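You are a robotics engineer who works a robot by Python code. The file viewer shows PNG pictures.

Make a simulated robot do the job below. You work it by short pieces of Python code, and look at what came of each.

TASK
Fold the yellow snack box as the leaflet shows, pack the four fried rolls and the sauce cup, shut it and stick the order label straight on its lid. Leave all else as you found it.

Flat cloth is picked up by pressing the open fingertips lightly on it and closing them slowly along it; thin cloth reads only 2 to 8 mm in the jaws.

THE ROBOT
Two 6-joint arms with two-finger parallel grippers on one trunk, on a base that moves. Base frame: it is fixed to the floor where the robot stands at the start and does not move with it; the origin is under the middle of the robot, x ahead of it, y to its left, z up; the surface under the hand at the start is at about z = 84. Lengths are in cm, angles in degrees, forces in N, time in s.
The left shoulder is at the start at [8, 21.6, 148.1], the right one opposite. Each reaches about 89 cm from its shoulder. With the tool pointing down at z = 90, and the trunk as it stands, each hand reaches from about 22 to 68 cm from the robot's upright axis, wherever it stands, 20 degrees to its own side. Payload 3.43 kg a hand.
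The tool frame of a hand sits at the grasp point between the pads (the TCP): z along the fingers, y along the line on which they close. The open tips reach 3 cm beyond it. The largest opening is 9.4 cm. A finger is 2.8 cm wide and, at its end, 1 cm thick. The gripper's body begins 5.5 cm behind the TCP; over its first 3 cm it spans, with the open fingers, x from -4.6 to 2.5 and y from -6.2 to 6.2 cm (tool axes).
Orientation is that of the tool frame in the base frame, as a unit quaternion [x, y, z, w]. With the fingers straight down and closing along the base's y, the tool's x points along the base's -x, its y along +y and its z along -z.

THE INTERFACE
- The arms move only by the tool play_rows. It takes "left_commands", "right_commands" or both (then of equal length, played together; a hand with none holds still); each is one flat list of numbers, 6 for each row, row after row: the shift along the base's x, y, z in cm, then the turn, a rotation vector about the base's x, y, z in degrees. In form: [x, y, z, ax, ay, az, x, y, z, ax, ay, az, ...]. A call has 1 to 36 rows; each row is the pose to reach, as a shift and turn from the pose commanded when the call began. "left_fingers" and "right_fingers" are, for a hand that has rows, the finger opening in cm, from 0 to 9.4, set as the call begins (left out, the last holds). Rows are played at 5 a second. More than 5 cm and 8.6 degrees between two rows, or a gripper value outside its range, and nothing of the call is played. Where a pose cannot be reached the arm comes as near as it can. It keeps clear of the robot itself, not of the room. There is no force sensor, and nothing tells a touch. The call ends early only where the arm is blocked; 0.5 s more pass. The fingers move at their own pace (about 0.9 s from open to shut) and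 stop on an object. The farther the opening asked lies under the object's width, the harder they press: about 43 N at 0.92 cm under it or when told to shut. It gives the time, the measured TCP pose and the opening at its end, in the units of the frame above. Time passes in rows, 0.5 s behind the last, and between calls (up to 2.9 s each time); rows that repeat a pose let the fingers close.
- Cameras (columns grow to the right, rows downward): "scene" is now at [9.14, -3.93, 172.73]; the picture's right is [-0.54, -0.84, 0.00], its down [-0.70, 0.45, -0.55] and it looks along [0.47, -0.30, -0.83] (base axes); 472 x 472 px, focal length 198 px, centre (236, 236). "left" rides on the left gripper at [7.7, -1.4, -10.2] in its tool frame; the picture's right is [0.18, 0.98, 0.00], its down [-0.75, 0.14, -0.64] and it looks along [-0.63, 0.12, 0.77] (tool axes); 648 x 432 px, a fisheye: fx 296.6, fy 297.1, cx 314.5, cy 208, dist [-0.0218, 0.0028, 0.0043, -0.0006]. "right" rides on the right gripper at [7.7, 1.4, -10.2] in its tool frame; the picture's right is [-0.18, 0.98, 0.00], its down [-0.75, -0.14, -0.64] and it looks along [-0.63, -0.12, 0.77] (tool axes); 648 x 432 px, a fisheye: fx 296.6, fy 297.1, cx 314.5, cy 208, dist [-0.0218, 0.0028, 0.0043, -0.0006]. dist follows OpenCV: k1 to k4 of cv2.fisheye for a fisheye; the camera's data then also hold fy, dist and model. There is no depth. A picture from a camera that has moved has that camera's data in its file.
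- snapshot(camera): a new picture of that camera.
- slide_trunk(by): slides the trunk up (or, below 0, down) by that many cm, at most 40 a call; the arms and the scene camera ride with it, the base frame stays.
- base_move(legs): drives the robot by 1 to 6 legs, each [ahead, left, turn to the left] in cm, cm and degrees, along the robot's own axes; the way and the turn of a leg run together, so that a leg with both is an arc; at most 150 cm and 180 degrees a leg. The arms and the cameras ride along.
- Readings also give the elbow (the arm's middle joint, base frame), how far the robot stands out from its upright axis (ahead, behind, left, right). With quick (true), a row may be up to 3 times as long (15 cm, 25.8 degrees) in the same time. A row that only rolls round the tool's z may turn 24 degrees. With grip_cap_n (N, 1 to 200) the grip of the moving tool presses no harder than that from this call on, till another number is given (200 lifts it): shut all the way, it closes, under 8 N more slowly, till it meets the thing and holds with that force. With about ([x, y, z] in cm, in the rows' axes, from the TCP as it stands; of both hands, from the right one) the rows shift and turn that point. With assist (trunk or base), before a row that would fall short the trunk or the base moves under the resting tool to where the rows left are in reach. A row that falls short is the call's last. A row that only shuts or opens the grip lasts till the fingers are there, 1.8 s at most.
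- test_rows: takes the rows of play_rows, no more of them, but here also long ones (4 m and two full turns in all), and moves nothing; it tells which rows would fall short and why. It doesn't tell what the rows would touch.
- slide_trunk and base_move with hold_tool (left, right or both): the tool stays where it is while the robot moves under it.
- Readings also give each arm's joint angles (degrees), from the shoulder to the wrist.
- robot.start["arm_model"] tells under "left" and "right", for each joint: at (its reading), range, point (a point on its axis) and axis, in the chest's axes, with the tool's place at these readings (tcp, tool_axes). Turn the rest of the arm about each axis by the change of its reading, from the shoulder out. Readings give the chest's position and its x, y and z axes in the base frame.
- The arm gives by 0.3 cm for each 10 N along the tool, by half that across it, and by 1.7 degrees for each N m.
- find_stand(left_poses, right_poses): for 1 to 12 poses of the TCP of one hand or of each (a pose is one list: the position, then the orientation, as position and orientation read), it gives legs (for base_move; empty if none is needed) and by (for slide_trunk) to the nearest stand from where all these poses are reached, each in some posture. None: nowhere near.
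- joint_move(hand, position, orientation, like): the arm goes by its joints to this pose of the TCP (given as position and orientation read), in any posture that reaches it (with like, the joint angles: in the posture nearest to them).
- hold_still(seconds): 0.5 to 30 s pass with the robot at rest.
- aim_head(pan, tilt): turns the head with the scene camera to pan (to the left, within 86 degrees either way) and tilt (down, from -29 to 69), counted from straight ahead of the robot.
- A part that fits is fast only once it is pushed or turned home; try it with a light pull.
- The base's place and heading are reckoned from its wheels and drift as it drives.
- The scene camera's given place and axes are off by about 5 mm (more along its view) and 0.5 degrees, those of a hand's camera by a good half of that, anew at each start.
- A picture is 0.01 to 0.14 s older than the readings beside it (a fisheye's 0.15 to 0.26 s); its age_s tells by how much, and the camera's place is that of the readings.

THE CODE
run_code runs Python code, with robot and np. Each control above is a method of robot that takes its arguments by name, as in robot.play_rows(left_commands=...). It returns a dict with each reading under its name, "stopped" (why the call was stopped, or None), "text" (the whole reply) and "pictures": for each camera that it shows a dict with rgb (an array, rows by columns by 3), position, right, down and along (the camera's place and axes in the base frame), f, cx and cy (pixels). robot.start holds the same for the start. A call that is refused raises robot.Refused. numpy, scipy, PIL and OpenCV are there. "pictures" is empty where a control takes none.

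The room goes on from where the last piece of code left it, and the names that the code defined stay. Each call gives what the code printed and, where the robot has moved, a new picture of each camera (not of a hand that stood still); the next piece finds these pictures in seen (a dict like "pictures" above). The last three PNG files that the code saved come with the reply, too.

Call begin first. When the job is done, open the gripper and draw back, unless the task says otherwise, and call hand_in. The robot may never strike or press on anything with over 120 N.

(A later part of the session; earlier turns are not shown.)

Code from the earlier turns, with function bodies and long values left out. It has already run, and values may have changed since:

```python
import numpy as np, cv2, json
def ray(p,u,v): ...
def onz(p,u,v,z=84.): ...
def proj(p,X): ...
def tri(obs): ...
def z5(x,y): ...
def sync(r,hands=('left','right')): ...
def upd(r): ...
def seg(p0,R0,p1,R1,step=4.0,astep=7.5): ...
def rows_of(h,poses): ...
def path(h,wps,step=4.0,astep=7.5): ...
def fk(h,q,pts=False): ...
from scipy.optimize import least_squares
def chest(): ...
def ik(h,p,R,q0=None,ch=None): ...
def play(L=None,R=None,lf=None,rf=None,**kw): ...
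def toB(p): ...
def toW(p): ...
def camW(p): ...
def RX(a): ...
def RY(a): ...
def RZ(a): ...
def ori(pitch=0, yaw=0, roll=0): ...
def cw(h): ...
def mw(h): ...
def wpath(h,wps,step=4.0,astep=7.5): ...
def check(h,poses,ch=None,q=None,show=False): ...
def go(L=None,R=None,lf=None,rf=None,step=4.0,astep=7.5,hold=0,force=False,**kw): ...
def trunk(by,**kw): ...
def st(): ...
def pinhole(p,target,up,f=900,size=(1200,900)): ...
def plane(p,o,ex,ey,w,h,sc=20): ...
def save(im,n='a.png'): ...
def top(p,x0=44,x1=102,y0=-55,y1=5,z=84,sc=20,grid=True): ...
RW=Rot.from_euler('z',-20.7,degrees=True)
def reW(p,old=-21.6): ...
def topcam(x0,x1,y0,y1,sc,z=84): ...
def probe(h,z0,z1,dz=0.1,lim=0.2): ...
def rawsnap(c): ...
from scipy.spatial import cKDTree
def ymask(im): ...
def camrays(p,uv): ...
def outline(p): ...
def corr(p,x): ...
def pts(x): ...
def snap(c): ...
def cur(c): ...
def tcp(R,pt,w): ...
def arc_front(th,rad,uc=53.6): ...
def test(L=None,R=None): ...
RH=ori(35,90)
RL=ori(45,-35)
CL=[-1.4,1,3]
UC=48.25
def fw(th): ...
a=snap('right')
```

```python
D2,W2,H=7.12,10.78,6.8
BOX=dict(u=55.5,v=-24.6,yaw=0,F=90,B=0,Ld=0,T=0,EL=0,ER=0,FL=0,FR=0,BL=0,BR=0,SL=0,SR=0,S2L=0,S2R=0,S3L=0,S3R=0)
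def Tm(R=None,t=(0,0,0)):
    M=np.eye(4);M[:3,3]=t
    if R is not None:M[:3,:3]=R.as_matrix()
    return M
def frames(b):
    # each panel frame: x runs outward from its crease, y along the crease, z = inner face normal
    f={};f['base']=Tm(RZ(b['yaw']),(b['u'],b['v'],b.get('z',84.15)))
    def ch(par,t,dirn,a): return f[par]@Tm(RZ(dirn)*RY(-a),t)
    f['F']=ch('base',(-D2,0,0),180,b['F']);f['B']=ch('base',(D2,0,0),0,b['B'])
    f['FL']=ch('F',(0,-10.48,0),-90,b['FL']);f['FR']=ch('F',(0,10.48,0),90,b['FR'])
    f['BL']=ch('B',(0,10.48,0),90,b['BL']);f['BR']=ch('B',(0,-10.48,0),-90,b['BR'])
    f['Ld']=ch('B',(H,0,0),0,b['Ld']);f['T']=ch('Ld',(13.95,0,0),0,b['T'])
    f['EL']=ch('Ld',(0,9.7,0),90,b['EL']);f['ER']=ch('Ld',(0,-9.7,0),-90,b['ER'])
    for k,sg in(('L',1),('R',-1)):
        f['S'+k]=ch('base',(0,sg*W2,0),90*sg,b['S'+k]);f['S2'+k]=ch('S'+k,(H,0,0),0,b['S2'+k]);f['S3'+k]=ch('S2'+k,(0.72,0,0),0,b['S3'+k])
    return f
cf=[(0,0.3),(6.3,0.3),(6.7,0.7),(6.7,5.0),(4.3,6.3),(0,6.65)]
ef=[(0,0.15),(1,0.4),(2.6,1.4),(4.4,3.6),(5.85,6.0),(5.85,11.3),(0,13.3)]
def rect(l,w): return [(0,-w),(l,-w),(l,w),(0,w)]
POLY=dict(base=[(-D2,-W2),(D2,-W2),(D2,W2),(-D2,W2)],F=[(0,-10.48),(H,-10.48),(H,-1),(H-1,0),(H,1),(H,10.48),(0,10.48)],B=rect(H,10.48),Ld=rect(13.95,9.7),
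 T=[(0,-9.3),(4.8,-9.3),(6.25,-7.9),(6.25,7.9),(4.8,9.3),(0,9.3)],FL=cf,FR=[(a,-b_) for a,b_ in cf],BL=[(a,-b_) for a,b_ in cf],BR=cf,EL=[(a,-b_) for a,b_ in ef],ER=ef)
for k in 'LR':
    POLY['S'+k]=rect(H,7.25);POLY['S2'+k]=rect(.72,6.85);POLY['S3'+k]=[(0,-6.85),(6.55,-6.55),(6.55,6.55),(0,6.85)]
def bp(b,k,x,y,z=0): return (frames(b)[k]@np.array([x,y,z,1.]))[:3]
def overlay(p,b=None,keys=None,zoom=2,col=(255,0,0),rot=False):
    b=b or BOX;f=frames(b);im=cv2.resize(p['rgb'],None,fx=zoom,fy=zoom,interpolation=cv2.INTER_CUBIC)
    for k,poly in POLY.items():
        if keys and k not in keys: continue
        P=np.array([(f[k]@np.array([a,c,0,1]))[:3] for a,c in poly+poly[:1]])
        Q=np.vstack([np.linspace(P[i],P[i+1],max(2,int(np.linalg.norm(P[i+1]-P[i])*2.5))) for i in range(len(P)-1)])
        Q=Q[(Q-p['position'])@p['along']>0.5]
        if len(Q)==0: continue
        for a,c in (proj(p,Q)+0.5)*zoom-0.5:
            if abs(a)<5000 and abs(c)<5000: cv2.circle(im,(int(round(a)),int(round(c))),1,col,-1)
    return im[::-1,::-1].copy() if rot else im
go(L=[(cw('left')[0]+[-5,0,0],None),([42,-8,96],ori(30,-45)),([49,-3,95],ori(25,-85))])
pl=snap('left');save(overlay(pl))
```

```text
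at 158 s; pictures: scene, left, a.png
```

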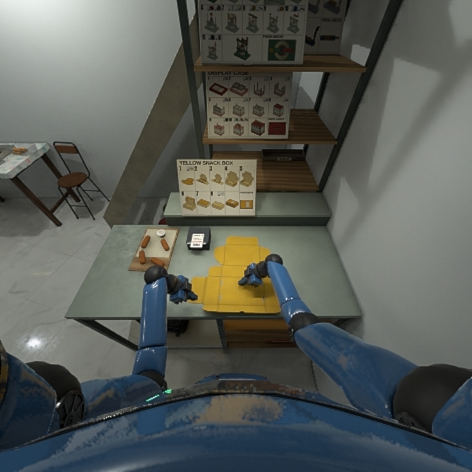

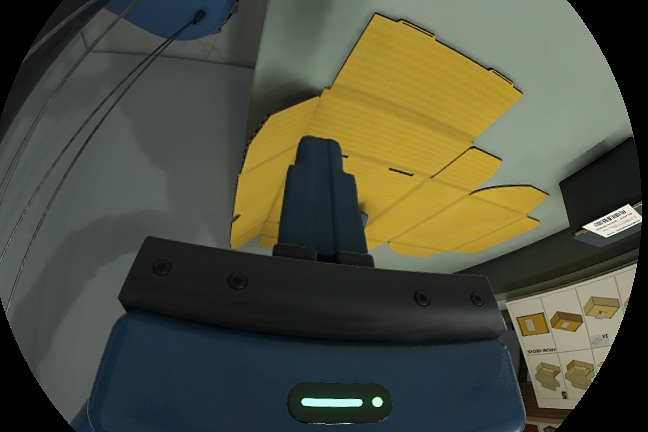

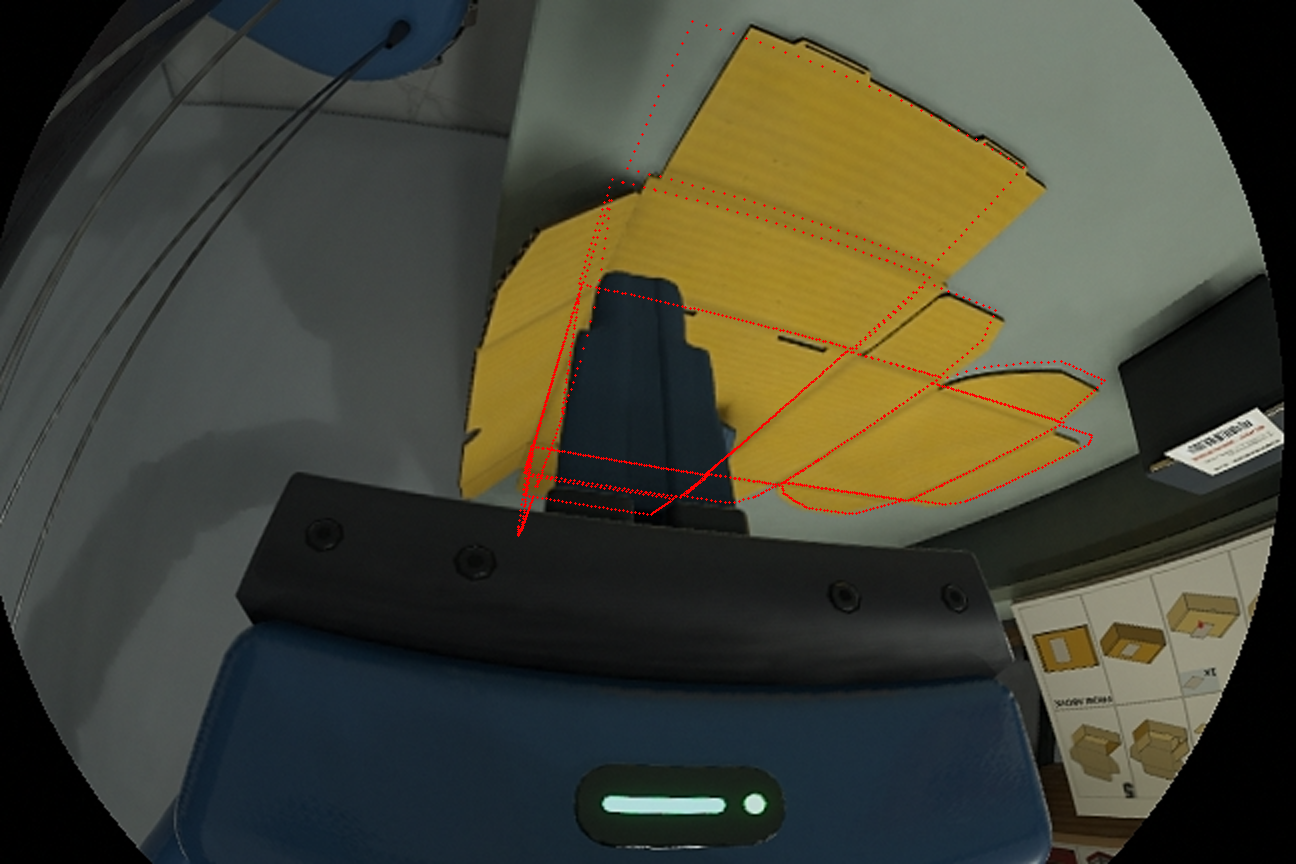

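```python
def fit(obs,keys,zoom=2,b=None,apply=True):
    # obs: (cam, panel, x, y, px, py)
    b=dict(b or BOX)
    def f(x):
        bb=dict(b);bb.update(zip(keys,x));fr=frames(bb)
        return np.concatenate([proj(p,(fr[k]@np.array([a,c,0,1]))[:3])[0]-((np.array([px,py])+.5)/zoom-.5) for p,k,a,c,px,py in obs])
    o=least_squares(f,[b.get(k,84.15) for k in keys],loss='soft_l1',f_scale=2)
    b.update({k:round(float(v),2) for k,v in zip(keys,o.x)});print({k:b[k] for k in keys},'res',np.round(o.fun,1))
    if apply:BOX.update(b)
    return b
fit([(pl,'S3L',6.55,6.55,751,27),(pl,'S3L',6.55,-6.55,1044,187),(pl,'BL',6.7,-5,1003,320),(pl,'EL',5.85,-11.3,1098,391),(pl,'FL',6.7,5,540,230),(pl,'FL',4.3,6.3,497,290),(pl,'F',H,-10.48,476,350),(pl,'SL',H,7.25,650,176)],['u','v','yaw','F'])
save(overlay(pl))
```

```text
{'u': 55.79, 'v': -24.45, 'yaw': -3.17, 'F': 44.96} res [ 0.3 -0.8  0.9  0.4  0.4  1.   0.3  0.5 -0.6  0.4  0.  -1.  -0.2  1.4 -0.7  0.8]
at 158 s; pictures: a.png
```

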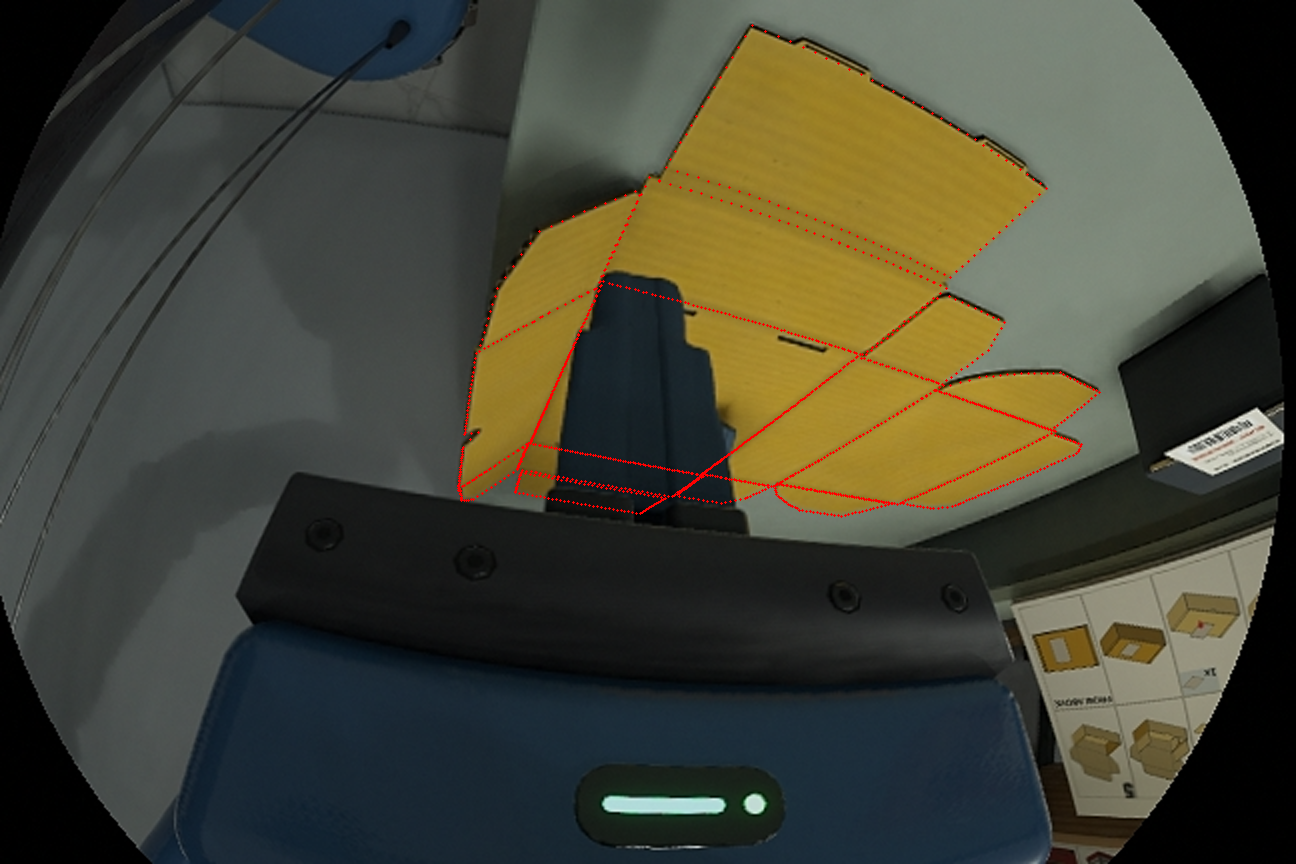

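```python
from matplotlib.path import Path as MP
```

```text
Traceback (most recent call last):
  File "code31", line 2, in <module>
    from matplotlib.path import Path as MP
ModuleNotFoundError: No module named 'matplotlib'
at 158 s; pictures: none, as the robot has not moved
```

```python
def boxpts(lo,hi,d=0.7):
    ax=[np.linspace(a,b,max(2,int(np.ceil((b-a)/d))+1)) for a,b in zip(lo,hi)]
    G=np.stack(np.meshgrid(*ax,indexing='ij'),-1).reshape(-1,3)
    m=((np.abs(G-lo)<1e-6)|(np.abs(G-hi)<1e-6)).any(1);return G[m]
def sph(c,r_,n=120):
    i=np.arange(n)+.5;ph=np.arccos(1-2*i/n);th=np.pi*(1+5**.5)*i
    return np.array(c)+r_*np.stack([np.cos(th)*np.sin(ph),np.sin(th)*np.sin(ph),np.cos(ph)],-1)
_G={}
def gparts(h,w):
    key=(h,round(w,1))
    if key in _G: return _G[key]
    sg=-1 if h=='left' else 1;P={}
    f=np.vstack([boxpts([-1.4,w/2,0],[1.4,w/2+1,3],.35),boxpts([-1.4,w/2,-4.5],[1.4,w/2+1.3,0],.4),boxpts([-1.7,w/2,-5.5],[1.7,w/2+1.5,-4.5],.6)])
    P['f+']=f;P['f-']=f*[1,-1,1]
    P['body']=np.vstack([boxpts([-2.5,-5,-11],[2.5,5,-5.5]),boxpts([-4.6,-1.7,-10.5],[-2.5,1.7,-6.3])])
    a=np.linspace(0,2*np.pi,24,endpoint=False)
    P['wrist']=np.vstack([np.stack([3.6*np.cos(a),3.6*np.sin(a),z+0*a],-1) for z in np.arange(-20,-10.9,1)]+[sph([0,0,-20.5],4.6,200)])
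    P['cam']=np.vstack([sph([8.6,sg*1.55,-11.3],2.4),np.linspace([3,0,-13.5],[8.6,sg*1.5,-13],8)])
    _G[key]=P;return P
def armpts(h,p,R,q0=None):
    q,e=ik(h,toB(p),RW*R,q0);c,C=chest();_,_,P=fk(h,q,True)
    el,wr=toW(C@P[3]+c),toW(C@P[5]+c);ax=toW(C@P[4]+c)
    st_=wr+(ax-wr)/np.linalg.norm(ax-wr)*31.5
    return np.vstack([sph(x,4.2,40) for x in np.linspace(wr,st_,12)]+[sph(el,5.5,60)]),q,e
def polydist(P2,poly):
    poly=np.array(poly,float);a=poly;b_=np.roll(poly,-1,0);d=b_-a
    t=np.clip(((P2[:,None]-a)*d).sum(-1)/(d*d).sum(-1),0,1)
    dist=np.linalg.norm(P2[:,None]-a-t[...,None]*d,axis=-1).min(1)
    y=P2[:,1:2];x=P2[:,0:1]
    cr=((a[:,1]>y)!=(b_[:,1]>y))&(x<(d[:,0])*(y-a[:,1])/(d[:,1]+1e-12)+a[:,0])
    return np.where(cr.sum(1)%2==1,0,dist)
OBST={'printer':([79.8,-7.2,84],[92,5.5,94.5]),'table':([44,-77,70],[99,55,84]),'riser':([98.5,-77,84],[125,20,93]),'wall':([-50,-90,0],[130,-76,200])}
def clear(h,p,R,w,b,thr=0.8,arm=False):
    out={};fr=frames(b);parts={n:R.apply(P)+p for n,P in gparts(h,w).items()}
    if arm: parts['arm']=armpts(h,p,R)[0]
    for n,X in parts.items():
        for k,M in fr.items():
            Y=(X-M[:3,3])@M[:3,:3];m=np.abs(Y[:,2])<thr+.1
            if not m.any():continue
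            d=np.hypot(polydist(Y[m,:2],POLY[k]),Y[m,2]).min()-0.1
            if d<thr: out[n+':'+k]=round(float(d),1)
        for k,(lo,hi) in OBST.items():
            d=np.linalg.norm(np.maximum(0,np.maximum(lo-X,X-hi)),axis=1).min()
            if d<thr: out[n+':'+k]=round(float(d),1)
    return out
def handgap(pl_,Rl,wl,pr,Rr,wr,arm=True):
    A=np.vstack([Rl.apply(P)+pl_ for P in gparts('left',wl).values()]);B=np.vstack([Rr.apply(P)+pr for P in gparts('right',wr).values()])
    if arm: A=np.vstack([A,armpts('left',pl_,Rl)[0]]);B=np.vstack([B,armpts('right',pr,Rr)[0]])
    return round(float(cKDTree(A).query(B)[0].min()),1)
def bb(**k):
    b=dict(BOX);b.update(k);return b
def push(b,k,x,y,R,side=1,gap=0.0,w=0):
    # closed fingertips on the outer (side=1) or inner (side=-1) face of panel k, tip centre over (x,y)
    M=frames(b)[k];n=M[:3,2]*side
    sup=max(n@R.apply([a,c,0]) for a in(-1.4,1.4) for c in(-1-w/2,1+w/2))
    c=(M@np.array([x,y,0,1]))[:3]-n*(0.12+gap+sup)
    return (c-R.apply([0,0,3]),R)
RL=ori(45,-25)
wp=[push(bb(F=45),'F',4.5,-3,RL,gap=3)]+[push(bb(F=t),'F',np.interp(t,[45,90],[4.0,5.0]),-3,RL) for t in range(45,136,10)]
for (p_,R_),t in zip(wp,[45]+list(range(45,136,10))):
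    print(t,p_,clear('left',p_,R_,0,bb(F=t)),clear('right',*mw('right'),0,bb(F=t)),handgap(p_,R_,0,*mw('right'),0),np.round(ik('left',toB(p_),RW*R_)[0]))
```

```text
45 [ 40.41 -19.8   86.11] {} {'f+:base': -0.0, 'f+:table': 0.2, 'f-:base': -0.0, 'f-:table': 0.2} 14.9 [-44. -21.   0.  95. -25. -33.  35.]
45 [ 42.88 -19.94  87.87] {'f+:F': -0.1, 'f+:table': 0.8, 'f-:F': 0.2, 'f-:table': 0.8} {'f+:base': -0.0, 'f+:table': 0.2, 'f-:base': -0.0, 'f-:table': 0.2} 12.0 [-39. -19.   0.  97. -18. -36.  26.]
55 [ 43.08 -19.95  88.73] {'f+:F': 0.0, 'f-:F': 0.3} {'f+:base': -0.0, 'f+:table': 0.2, 'f-:base': -0.0, 'f-:table': 0.2} 11.4 [-39. -19.   0.  99. -17. -37.  25.]
65 [ 43.5  -19.97  89.58] {'f+:F': 0.0, 'f-:F': 0.4} {'f+:base': -0.0, 'f+:table': 0.2, 'f-:base': -0.0, 'f-:table': 0.2} 10.6 [-38. -19.   0. 100. -16. -38.  23.]
75 [ 44.15 -20.01  90.36] {'f+:F': 0.0, 'f-:F': 0.4} {'f+:base': -0.0, 'f+:table': 0.2, 'f-:base': -0.0, 'f-:table': 0.2} 9.8 [-37. -18.   0. 101. -15. -40.  21.]
85 [ 45.01 -20.06  91.01] {'f+:F': 0.0, 'f-:F': 0.4} {'f+:base': -0.0, 'f+:table': 0.2, 'f-:base': -0.0, 'f-:table': 0.2} 8.8 [-36. -18.   0. 102. -13. -41.  18.]
95 [ 46.05 -20.12  91.37] {'f+:F': 0.0, 'f-:F': 0.4} {'f+:base': -0.0, 'f+:table': 0.2, 'f-:base': -0.0, 'f-:table': 0.2} 7.8 [-35. -16.   0. 102. -11. -41.  16.]
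105 [ 47.15 -20.18  91.39] {'f+:F': 0.0, 'f-:F': 0.4} {'f+:base': -0.0, 'f+:table': 0.2, 'f-:base': -0.0, 'f-:table': 0.2} 7.0 [-34. -15.   0. 101. -10. -41.  14.]
115 [ 48.25 -20.24  91.17] {'f+:F': 0.0, 'f-:F': 0.4} {'f+:base': -0.0, 'f+:table': 0.2, 'f-:base': -0.0, 'f-:table': 0.2} 6.4 [-32. -13.   0.  99.  -9. -41.  12.]
125 [ 49.29 -20.3   90.72] {'f+:F': 0.0, 'f-:F': 0.3} {'f+:base': -0.0, 'f+:table': 0.2, 'f-:base': -0.0, 'f-:table': 0.2} 6.1 [-31. -12.   0.  97.  -8. -40.  11.]
135 [ 50.15 -20.34  90.11] {'f+:F': 0.0, 'f-:F': 0.3} {'f+:base': -0.0, 'f+:table': 0.2, 'f-:base': -0.0, 'f-:table': 0.2} 5.7 [-30. -11.   0.  94.  -7. -39.  10.]
at 158 s; pictures: none, as the robot has not moved
```

```python
go(L=[([42,-8,96],ori(30,-45)),([39,-18,92],RL),wp[0]])
go(L=wp[1:],step=0.7,hold=5)
st();a=snap('left')
go(L=[(cw('left')[0]+[-3,0,3],None),([42,-14,96],ori(35,-35)),([49,-3,95],ori(25,-85))])
pl=snap('left');save(overlay(pl,bb(F=90)));save(overlay(a,bb(F=135)),'b.png')
```

```text
left [ 49.94 -20.42  90.29] err [-0.21 -0.07  0.18] [-0.03  0.1  -0.02] z [ 0.64 -0.3  -0.71] y [ 0.42  0.91 -0.  ] w 0.0 q [-30.5, -10.6, 0.0, 94.7, -6.9, -39.7, 9.7]
right [ 59.6  -25.39  87.74] err [0.6  0.18 0.63] [ 0.3  -0.68 -0.3 ] z [ 0.01  0.58 -0.82] y [-1.    0.01 -0.01] w 0.0 q [-7.5, 23.0, 0.0, 52.1, 36.7, -73.3, -93.5]
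t 166.1 chest [  4.39 -21.19 148.02]
at 169 s; pictures: scene, a.png, b.png
```

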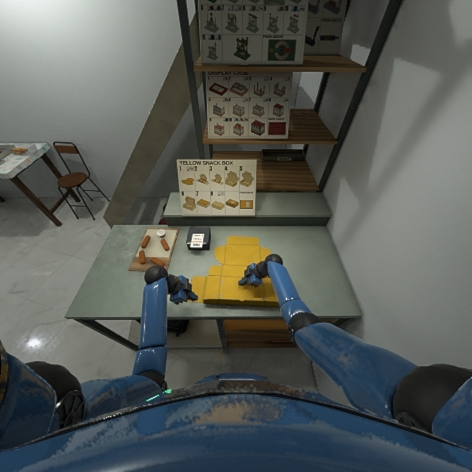

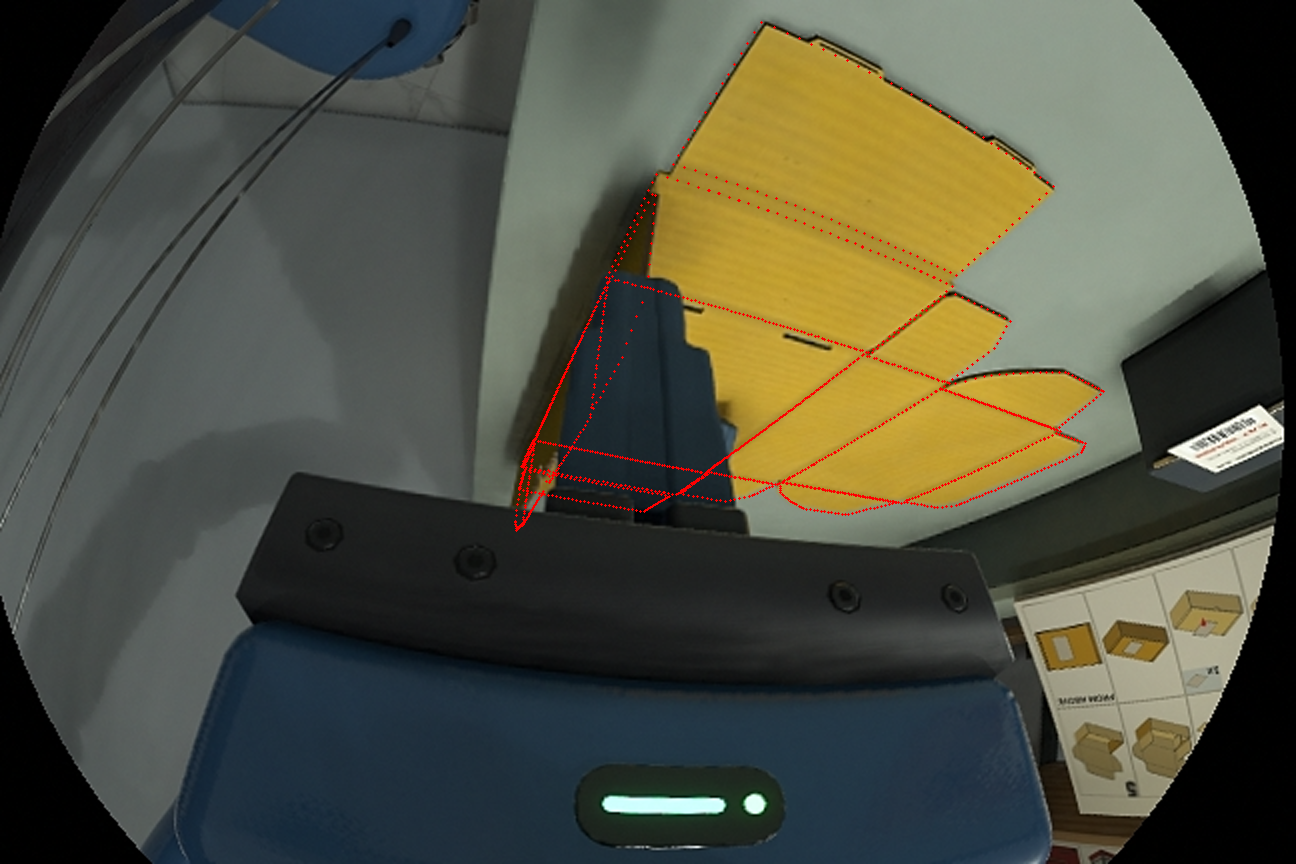

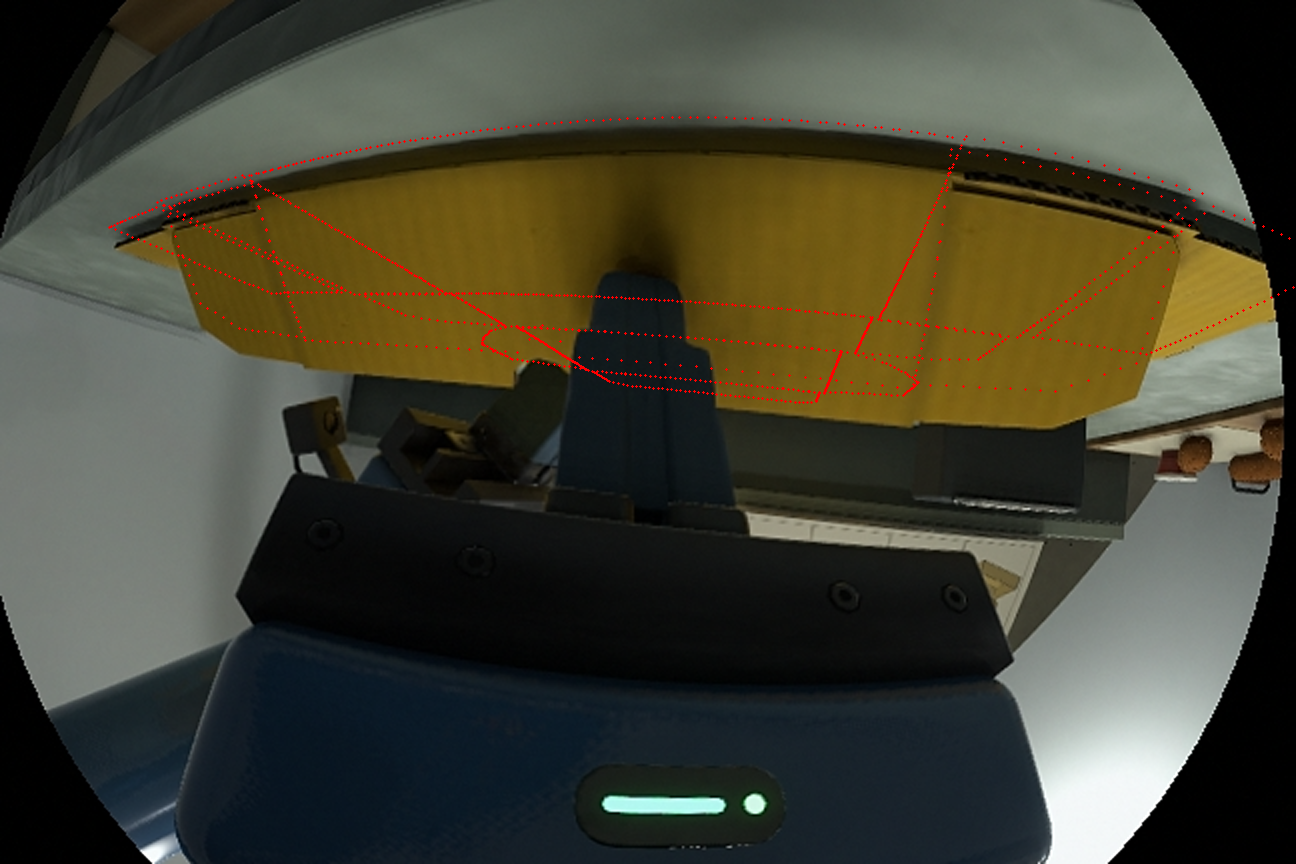

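```python
go(L=[([51,-3,94],ori(32,-90))],lf=9.4,hold=5)
pl=snap('left');save(overlay(pl,bb(F=90)));st()
```

```text
left [50.87 -2.95 94.1 ] err [-0.13  0.05  0.1 ] [-0.29 -0.13  0.04] z [ 0.   -0.53 -0.85] y [1. 0. 0.] w 9.35 q [12.1, 5.0, 0.0, 90.1, 32.2, -100.3, -96.9]
right [ 59.33 -25.44  87.55] err [0.33 0.13 0.44] [ 0.13 -0.34 -0.09] z [ 0.01  0.58 -0.82] y [-1.    0.   -0.01] w 0.0 q [-7.5, 23.0, 0.0, 52.0, 36.6, -73.5, -93.4]
t 170.5 chest [  4.4  -21.19 147.95]
at 171 s; pictures: scene, left, a.png
```

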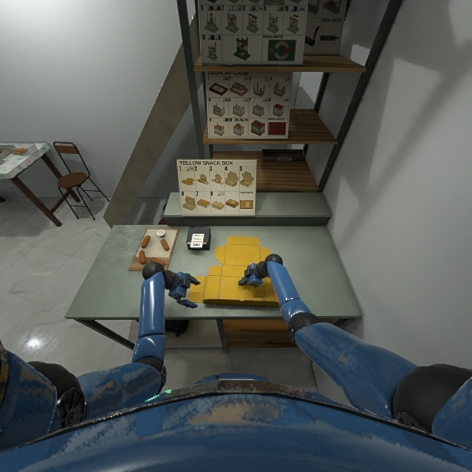

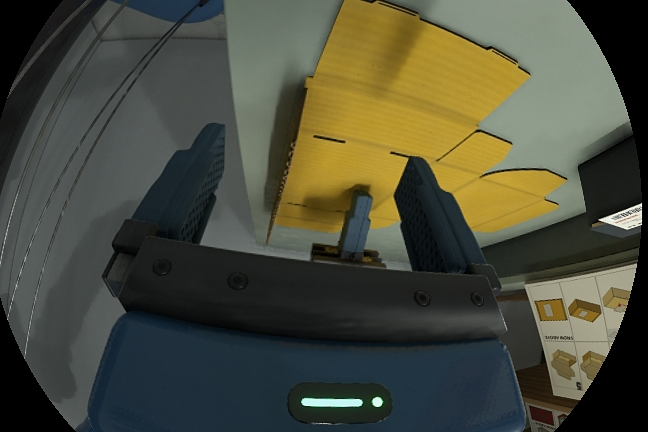

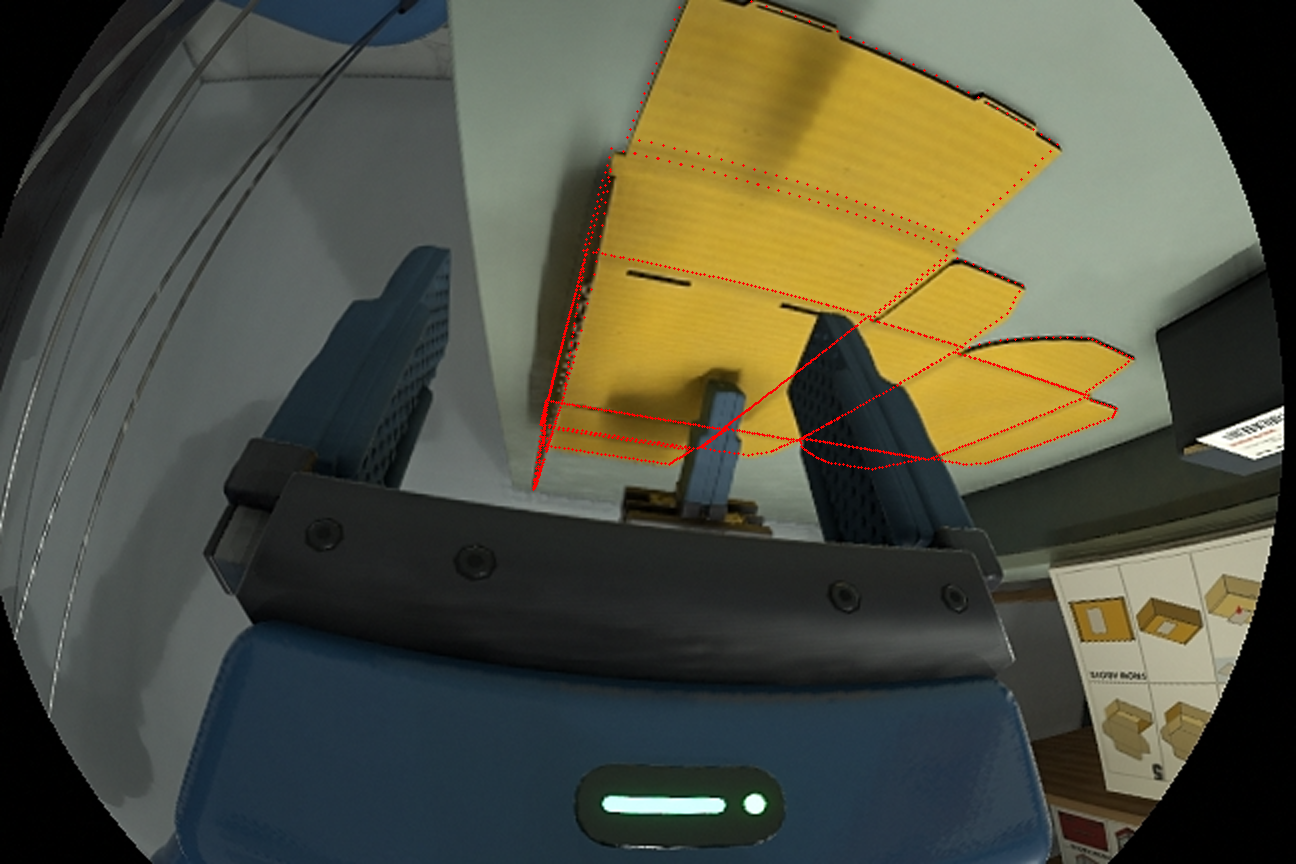

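```python
BOX['F']=92;BOX['u']=55.87
go(R=[(cw('right')[0]+[0,0,3],None),([56,-42,98],ori(25,60)),([50,-56,101],ori(10,30))])
def grasp(b,k,x,y,R): return (bp(b,k,x,y),R)
RG=ori(0,90+BOX['yaw'])
g=bp(BOX,'F',5.3,0);print(g)
print(ik('left',toB(g),RW*RG), ik('left',toB(g+[0,0,8]),RW*RG))
go(L=[([48,-12,98],ori(0,0)),(g+[0,0,8],RG)],lf=5)
pl=snap('left');save(overlay(pl));st()
```

```text
[ 48.95 -24.07  89.45]
(array([-33.21,  13.21,   0.  ,  77.02,  -0.01, -90.23, 120.75]), np.float64(4.9870781252511535e-09)) (array([ -33.21,   13.38,    0.  ,   91.16,   -0.  , -104.54,  120.75]), np.float64(2.8450602625517017e-09))
left [ 48.99 -24.25  97.45] err [ 0.05 -0.18  0.  ] [ 0.34 -0.11  0.04] z [ 0.    0.01 -1.  ] y [-1.    0.05 -0.  ] w 4.99 q [-33.7, 13.5, 0.0, 91.0, -0.4, -104.6, 121.0]
right [ 50.12 -56.01 101.  ] err [ 0.12 -0.01  0.  ] [ 0.21 -0.17 -0.08] z [ 0.15  0.09 -0.98] y [-0.5   0.87  0.  ] w 0.0 q [22.7, 5.2, 0.0, 107.7, 8.5, -106.5, -50.4]
t 178.8 chest [  4.48 -21.21 147.94]
at 179 s; pictures: scene, right, left, a.png
```

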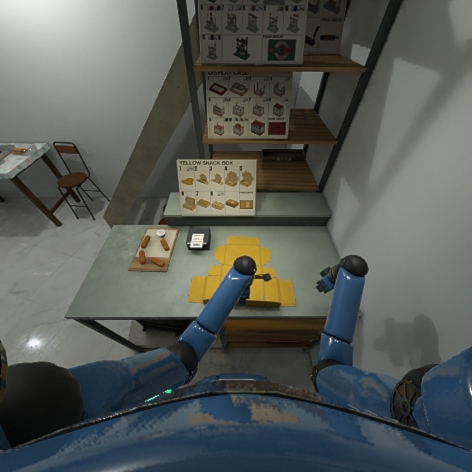

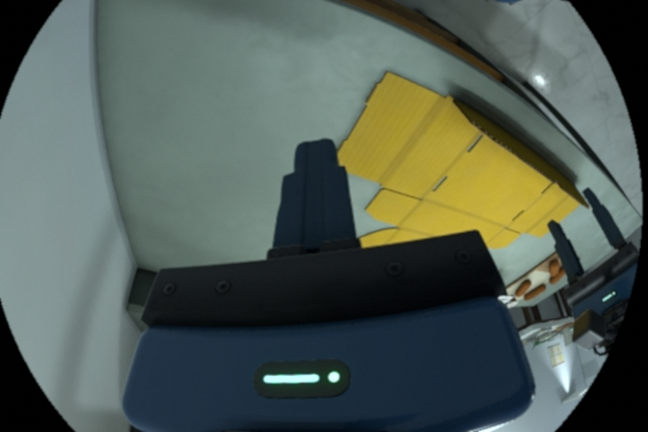

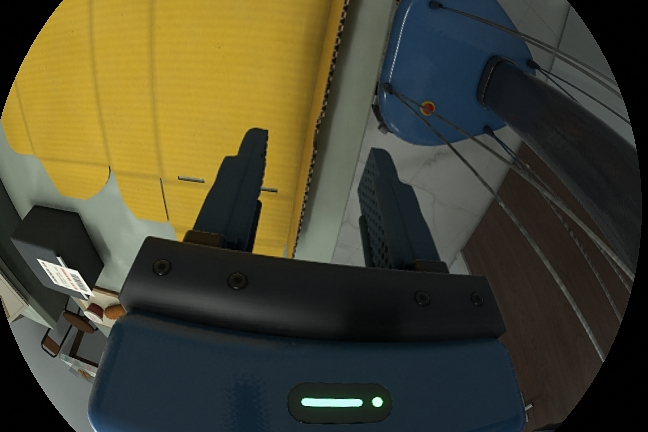

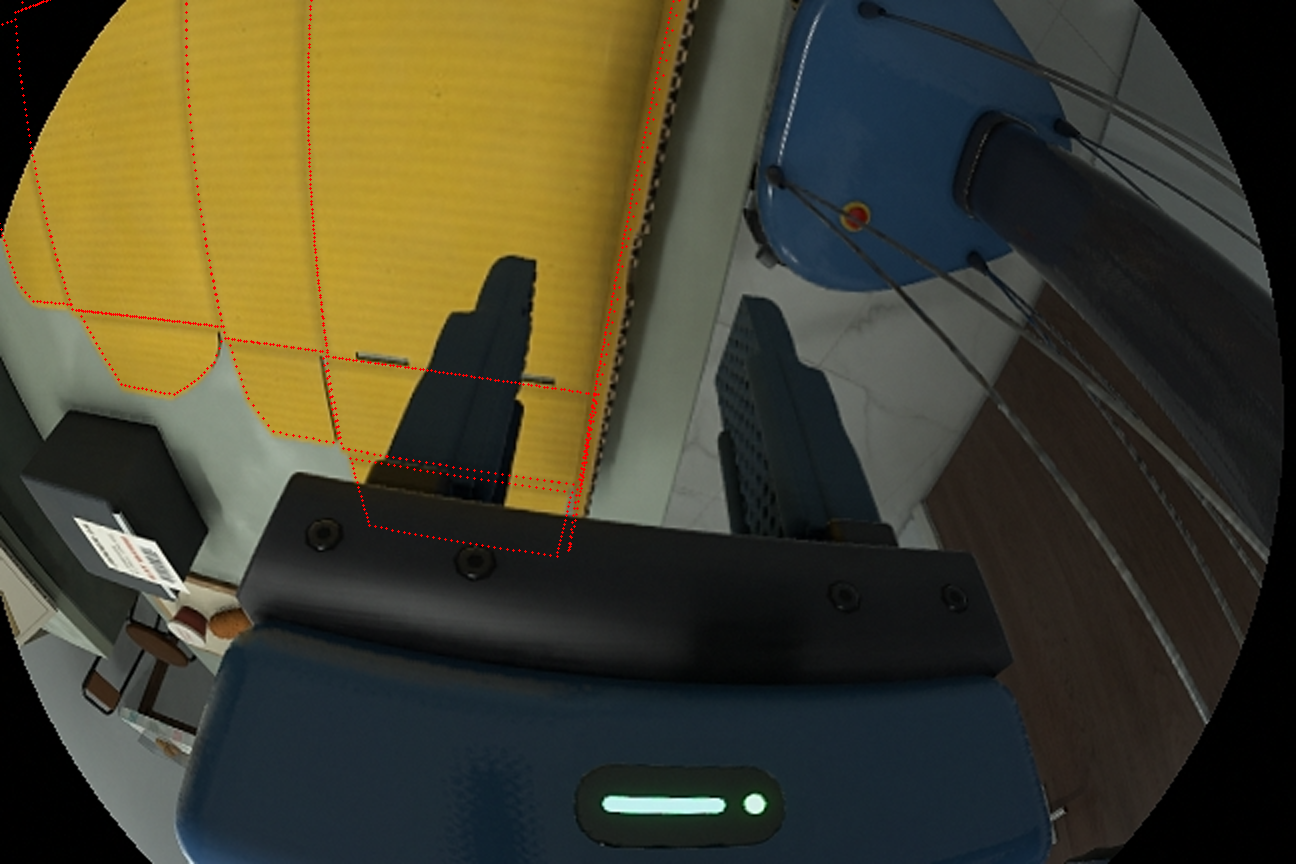

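```python
BOX['F']=88
g=bp(BOX,'F',5.5,0)
go(L=[(g,RG)],step=2)
go(L=[(g,RG)],lf=0,hold=6,grip_cap_n=25)
go(L=[(g+[0,0,5],RG)],step=0.7,R=[([58,-58,94],ori(35,80))],rf=9.4)
st();pr=snap('right');save(overlay(pr,bb(z=89.15),rot=True))
```

```text
left [ 48.48 -24.22  94.71] err [-0.09 -0.17  0.06] [ 0.35 -0.11 -0.21] z [ 0.    0.01 -1.  ] y [-1.    0.06 -0.  ] w 0.75 q [-33.9, 12.5, 0.0, 87.3, -0.3, -99.9, 121.3]
right [ 58.08 -57.75  94.08] err [0.08 0.25 0.08] [-0.07  0.03 -0.25] z [ 0.1   0.56 -0.82] y [-0.98  0.18  0.  ] w 9.41 q [30.5, 27.2, 0.0, 57.5, 32.7, -97.4, -110.5]
t 187.3 chest [  4.58 -21.24 148.01]
at 187 s; pictures: scene, right, left, a.png
```

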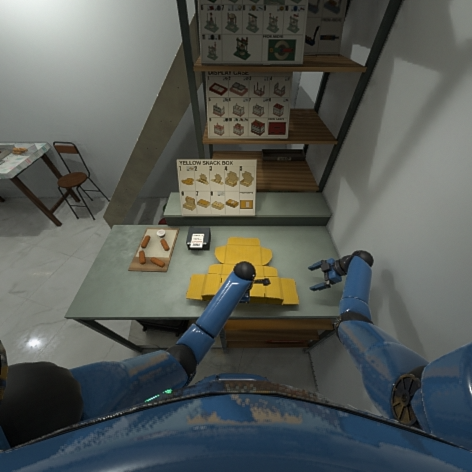

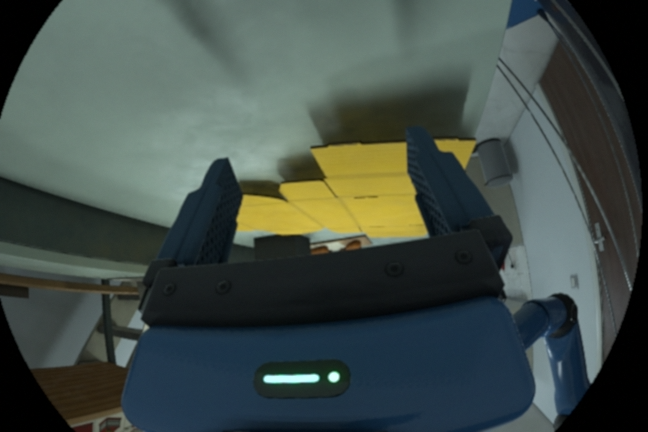

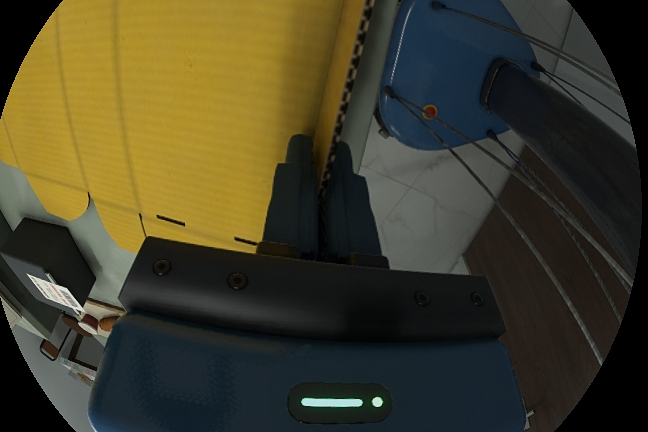

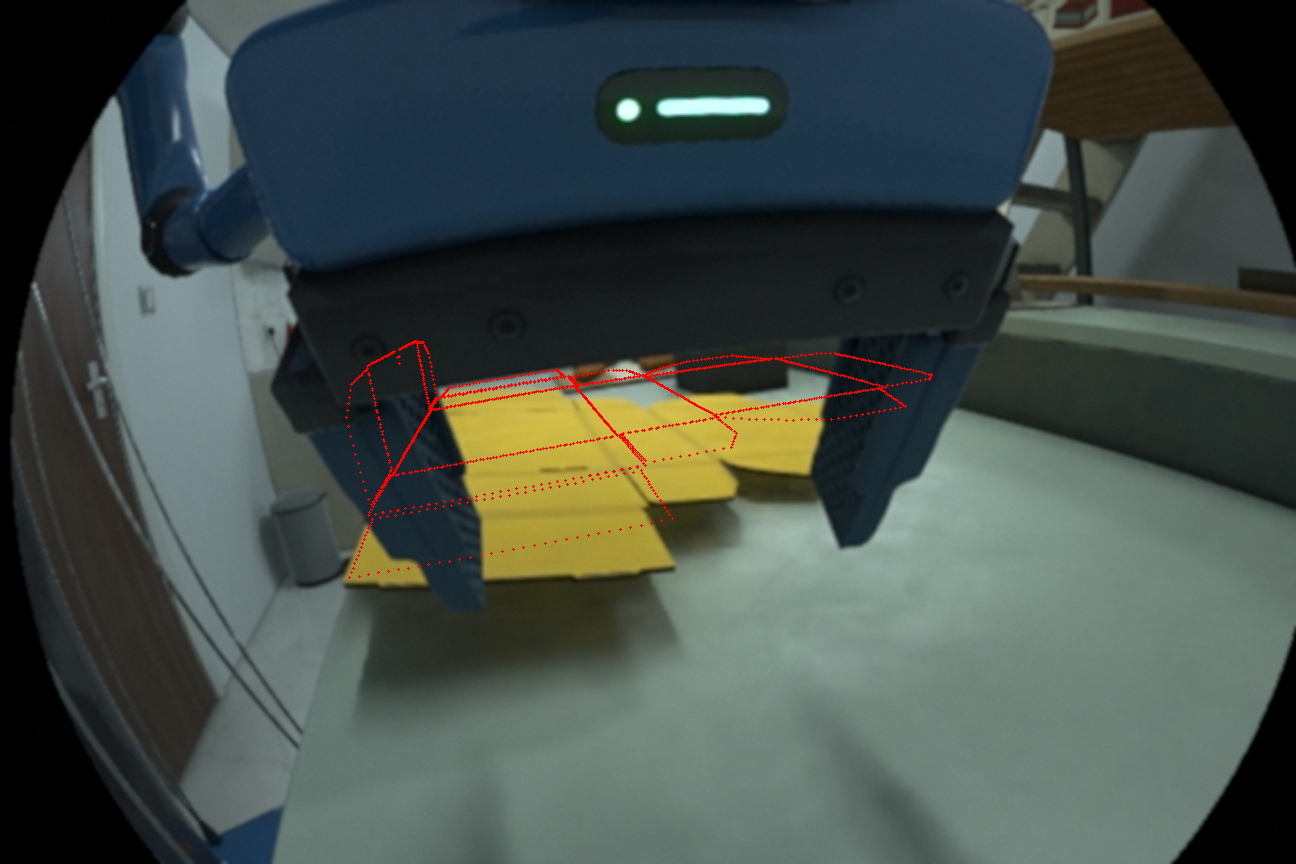

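```python
r=robot.hold_still(seconds=1);upd(r);print(r['left_grip_width'])
pl=snap('left');p_,R_=mw('left')
ph=pinhole(pl,p_,-R_.apply([0,0,1]),f=1500,size=(1000,900))
im=ph['rgb'].copy();im=np.clip(im.astype(float)**0.7*5.5,0,255).astype(np.uint8)
for y in(-.375,.375):
    for z in np.arange(-4,3.1,.25):
        a,b=proj(ph,p_+R_.apply([1.4,y,z]))[0];cv2.circle(im,(int(a),int(b)),2,(255,0,0),-1)
save(im)
```

```text
0.75
at 188 s; pictures: scene, a.png
```

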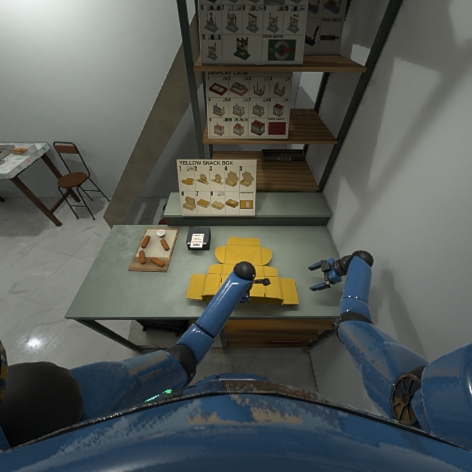

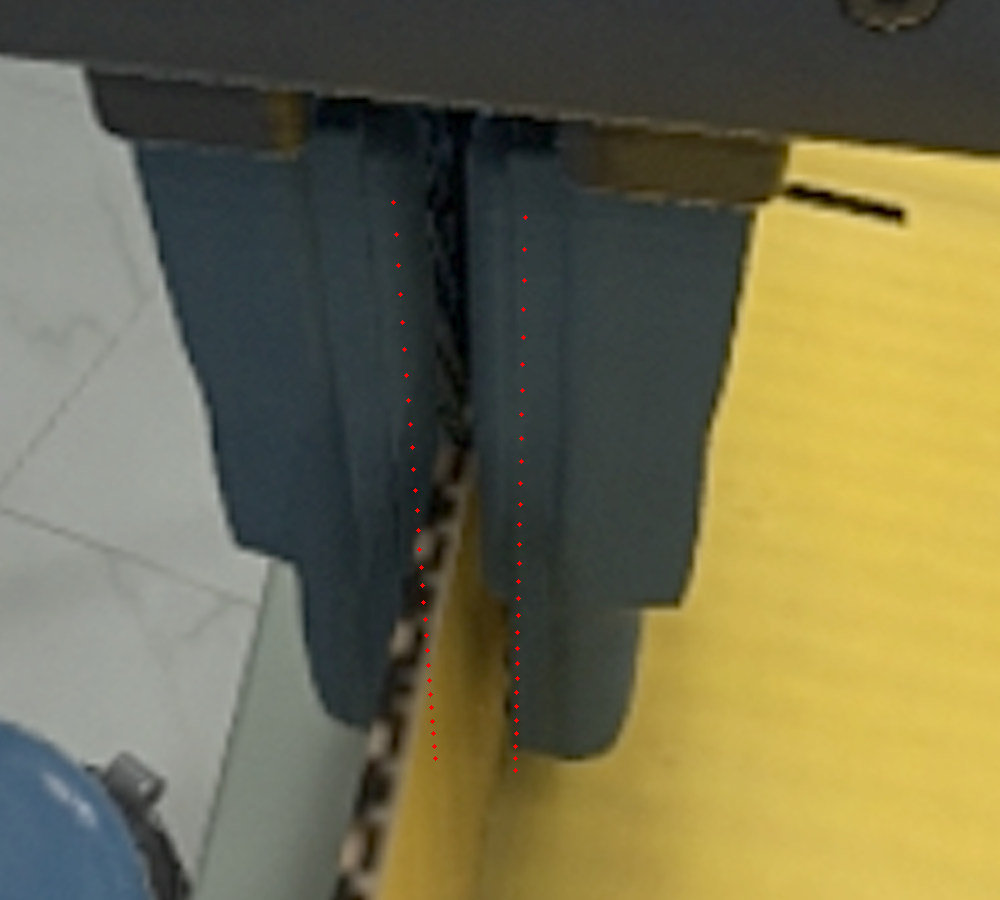

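```python
RG2=RZ(BOX['yaw'])*RY(-18)*RZ(-BOX['yaw'])*RG
go(L=[(g+[0,0,7],RG2)],step=0.7,astep=2.5,R=[([62,-58,98],ori(25,80))],hold=3)
st();pr=snap('right');save(overlay(pr,bb(z=91.15,u=57.3),rot=True))
```

```text
left [ 48.58 -24.16  96.74] err [ 0.01 -0.11  0.09] [0.27 0.24 0.04] z [ 0.3  -0.01 -0.95] y [-0.95  0.05 -0.3 ] w 0.75 q [-38.7, 4.4, 0.0, 99.6, -10.7, -89.7, 124.9]
right [ 62.1  -58.    97.92] err [ 0.1  -0.   -0.08] [ 0.16 -0.11 -0.15] z [ 0.08  0.42 -0.9 ] y [-0.98  0.18 -0.  ] w 9.41 q [25.4, 31.0, 0.0, 61.4, 24.5, -98.9, -103.4]
t 190.7 chest [  4.57 -21.25 148.01]
at 191 s; pictures: scene, right, left, a.png
```

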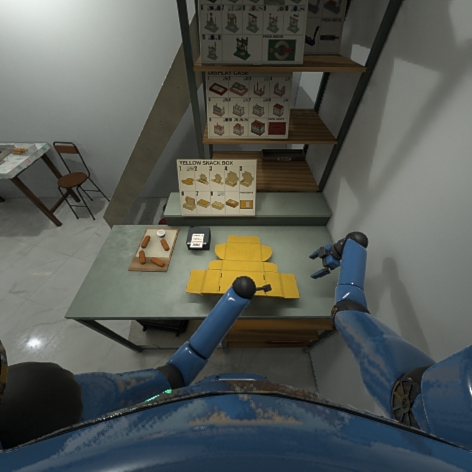

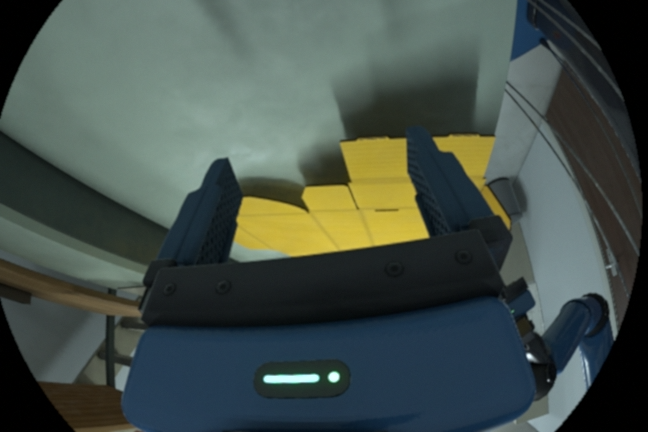

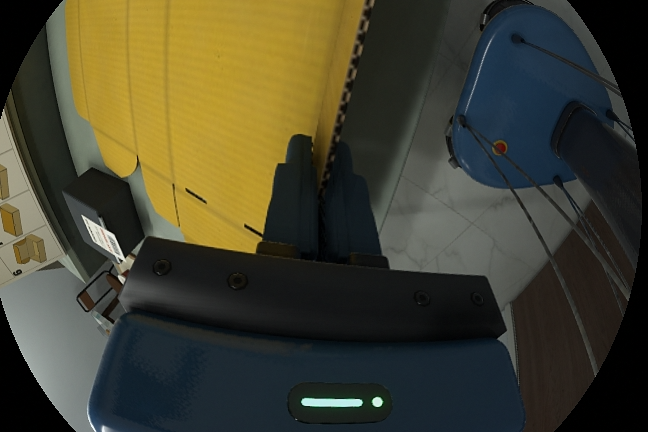

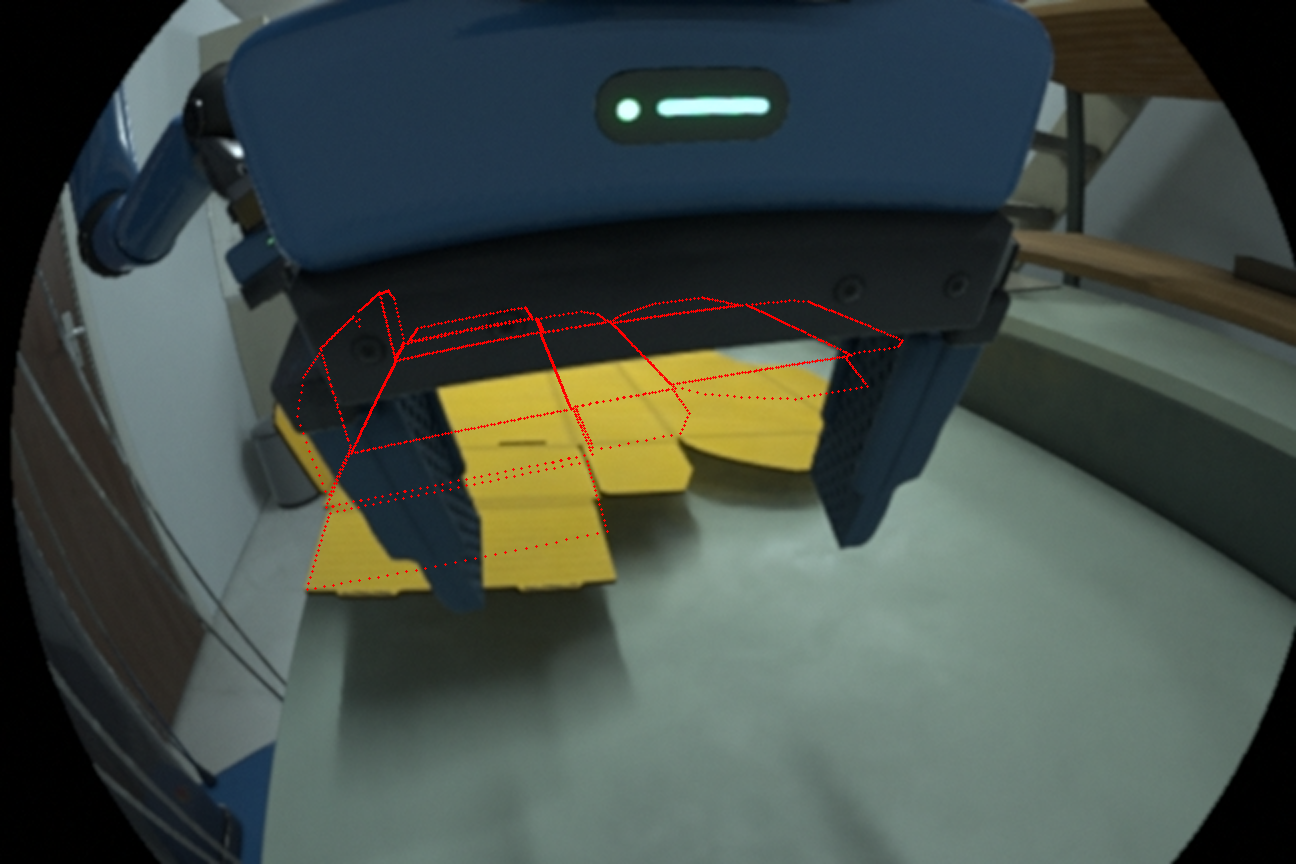

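```python
go(R=[([52,-60,103],ori(20,60))],rf=0)
def carry(u,v,yaw,lift,tilt):
    b=bb(u=u,v=v,yaw=yaw);return (bp(b,'F',5.5,0)+[0,0,lift],RZ(yaw)*RY(-tilt)*ori(0,90))
wp=[carry(np.interp(t,[0,.4,1],[55.87,53.5,52]),np.interp(t,[0,.6,1],[-24.45,-24,-20]),-3.2-101.8*t,7,18) for t in np.linspace(0,1,11)[1:]]+[carry(53,-13,-105,7,18)]
print([round(check('left',[(toB(p_),RW*R_)])[0],2) for p_,R_ in wp])
go(L=wp,step=1.2,astep=3.5)
st()
```

```text
[np.float64(0.0), np.float64(0.0), np.float64(0.0), np.float64(0.0), np.float64(0.0), np.float64(0.0), np.float64(0.0), np.float64(0.0), np.float64(0.0), np.float64(0.0), np.float64(0.0)]
left [54.85 -5.89 96.94] err [-0.04  0.05  0.29] [ 0.24 -0.2   0.13] z [-0.08 -0.29 -0.95] y [ 0.25  0.92 -0.3 ] w 0.75 q [0.5, 12.9, 0.0, 88.9, 17.9, -105.6, -10.5]
right [ 51.91 -59.67 103.08] err [-0.09  0.33  0.08] [-0.09 -0.28 -0.2 ] z [ 0.18  0.29 -0.94] y [-0.86  0.5  -0.  ] w 0.0 q [31.8, 13.4, 0.0, 99.1, 21.7, -111.5, -84.1]
t 199.5 chest [  4.41 -21.14 148.05]
at 200 s; pictures: scene, right, left
```

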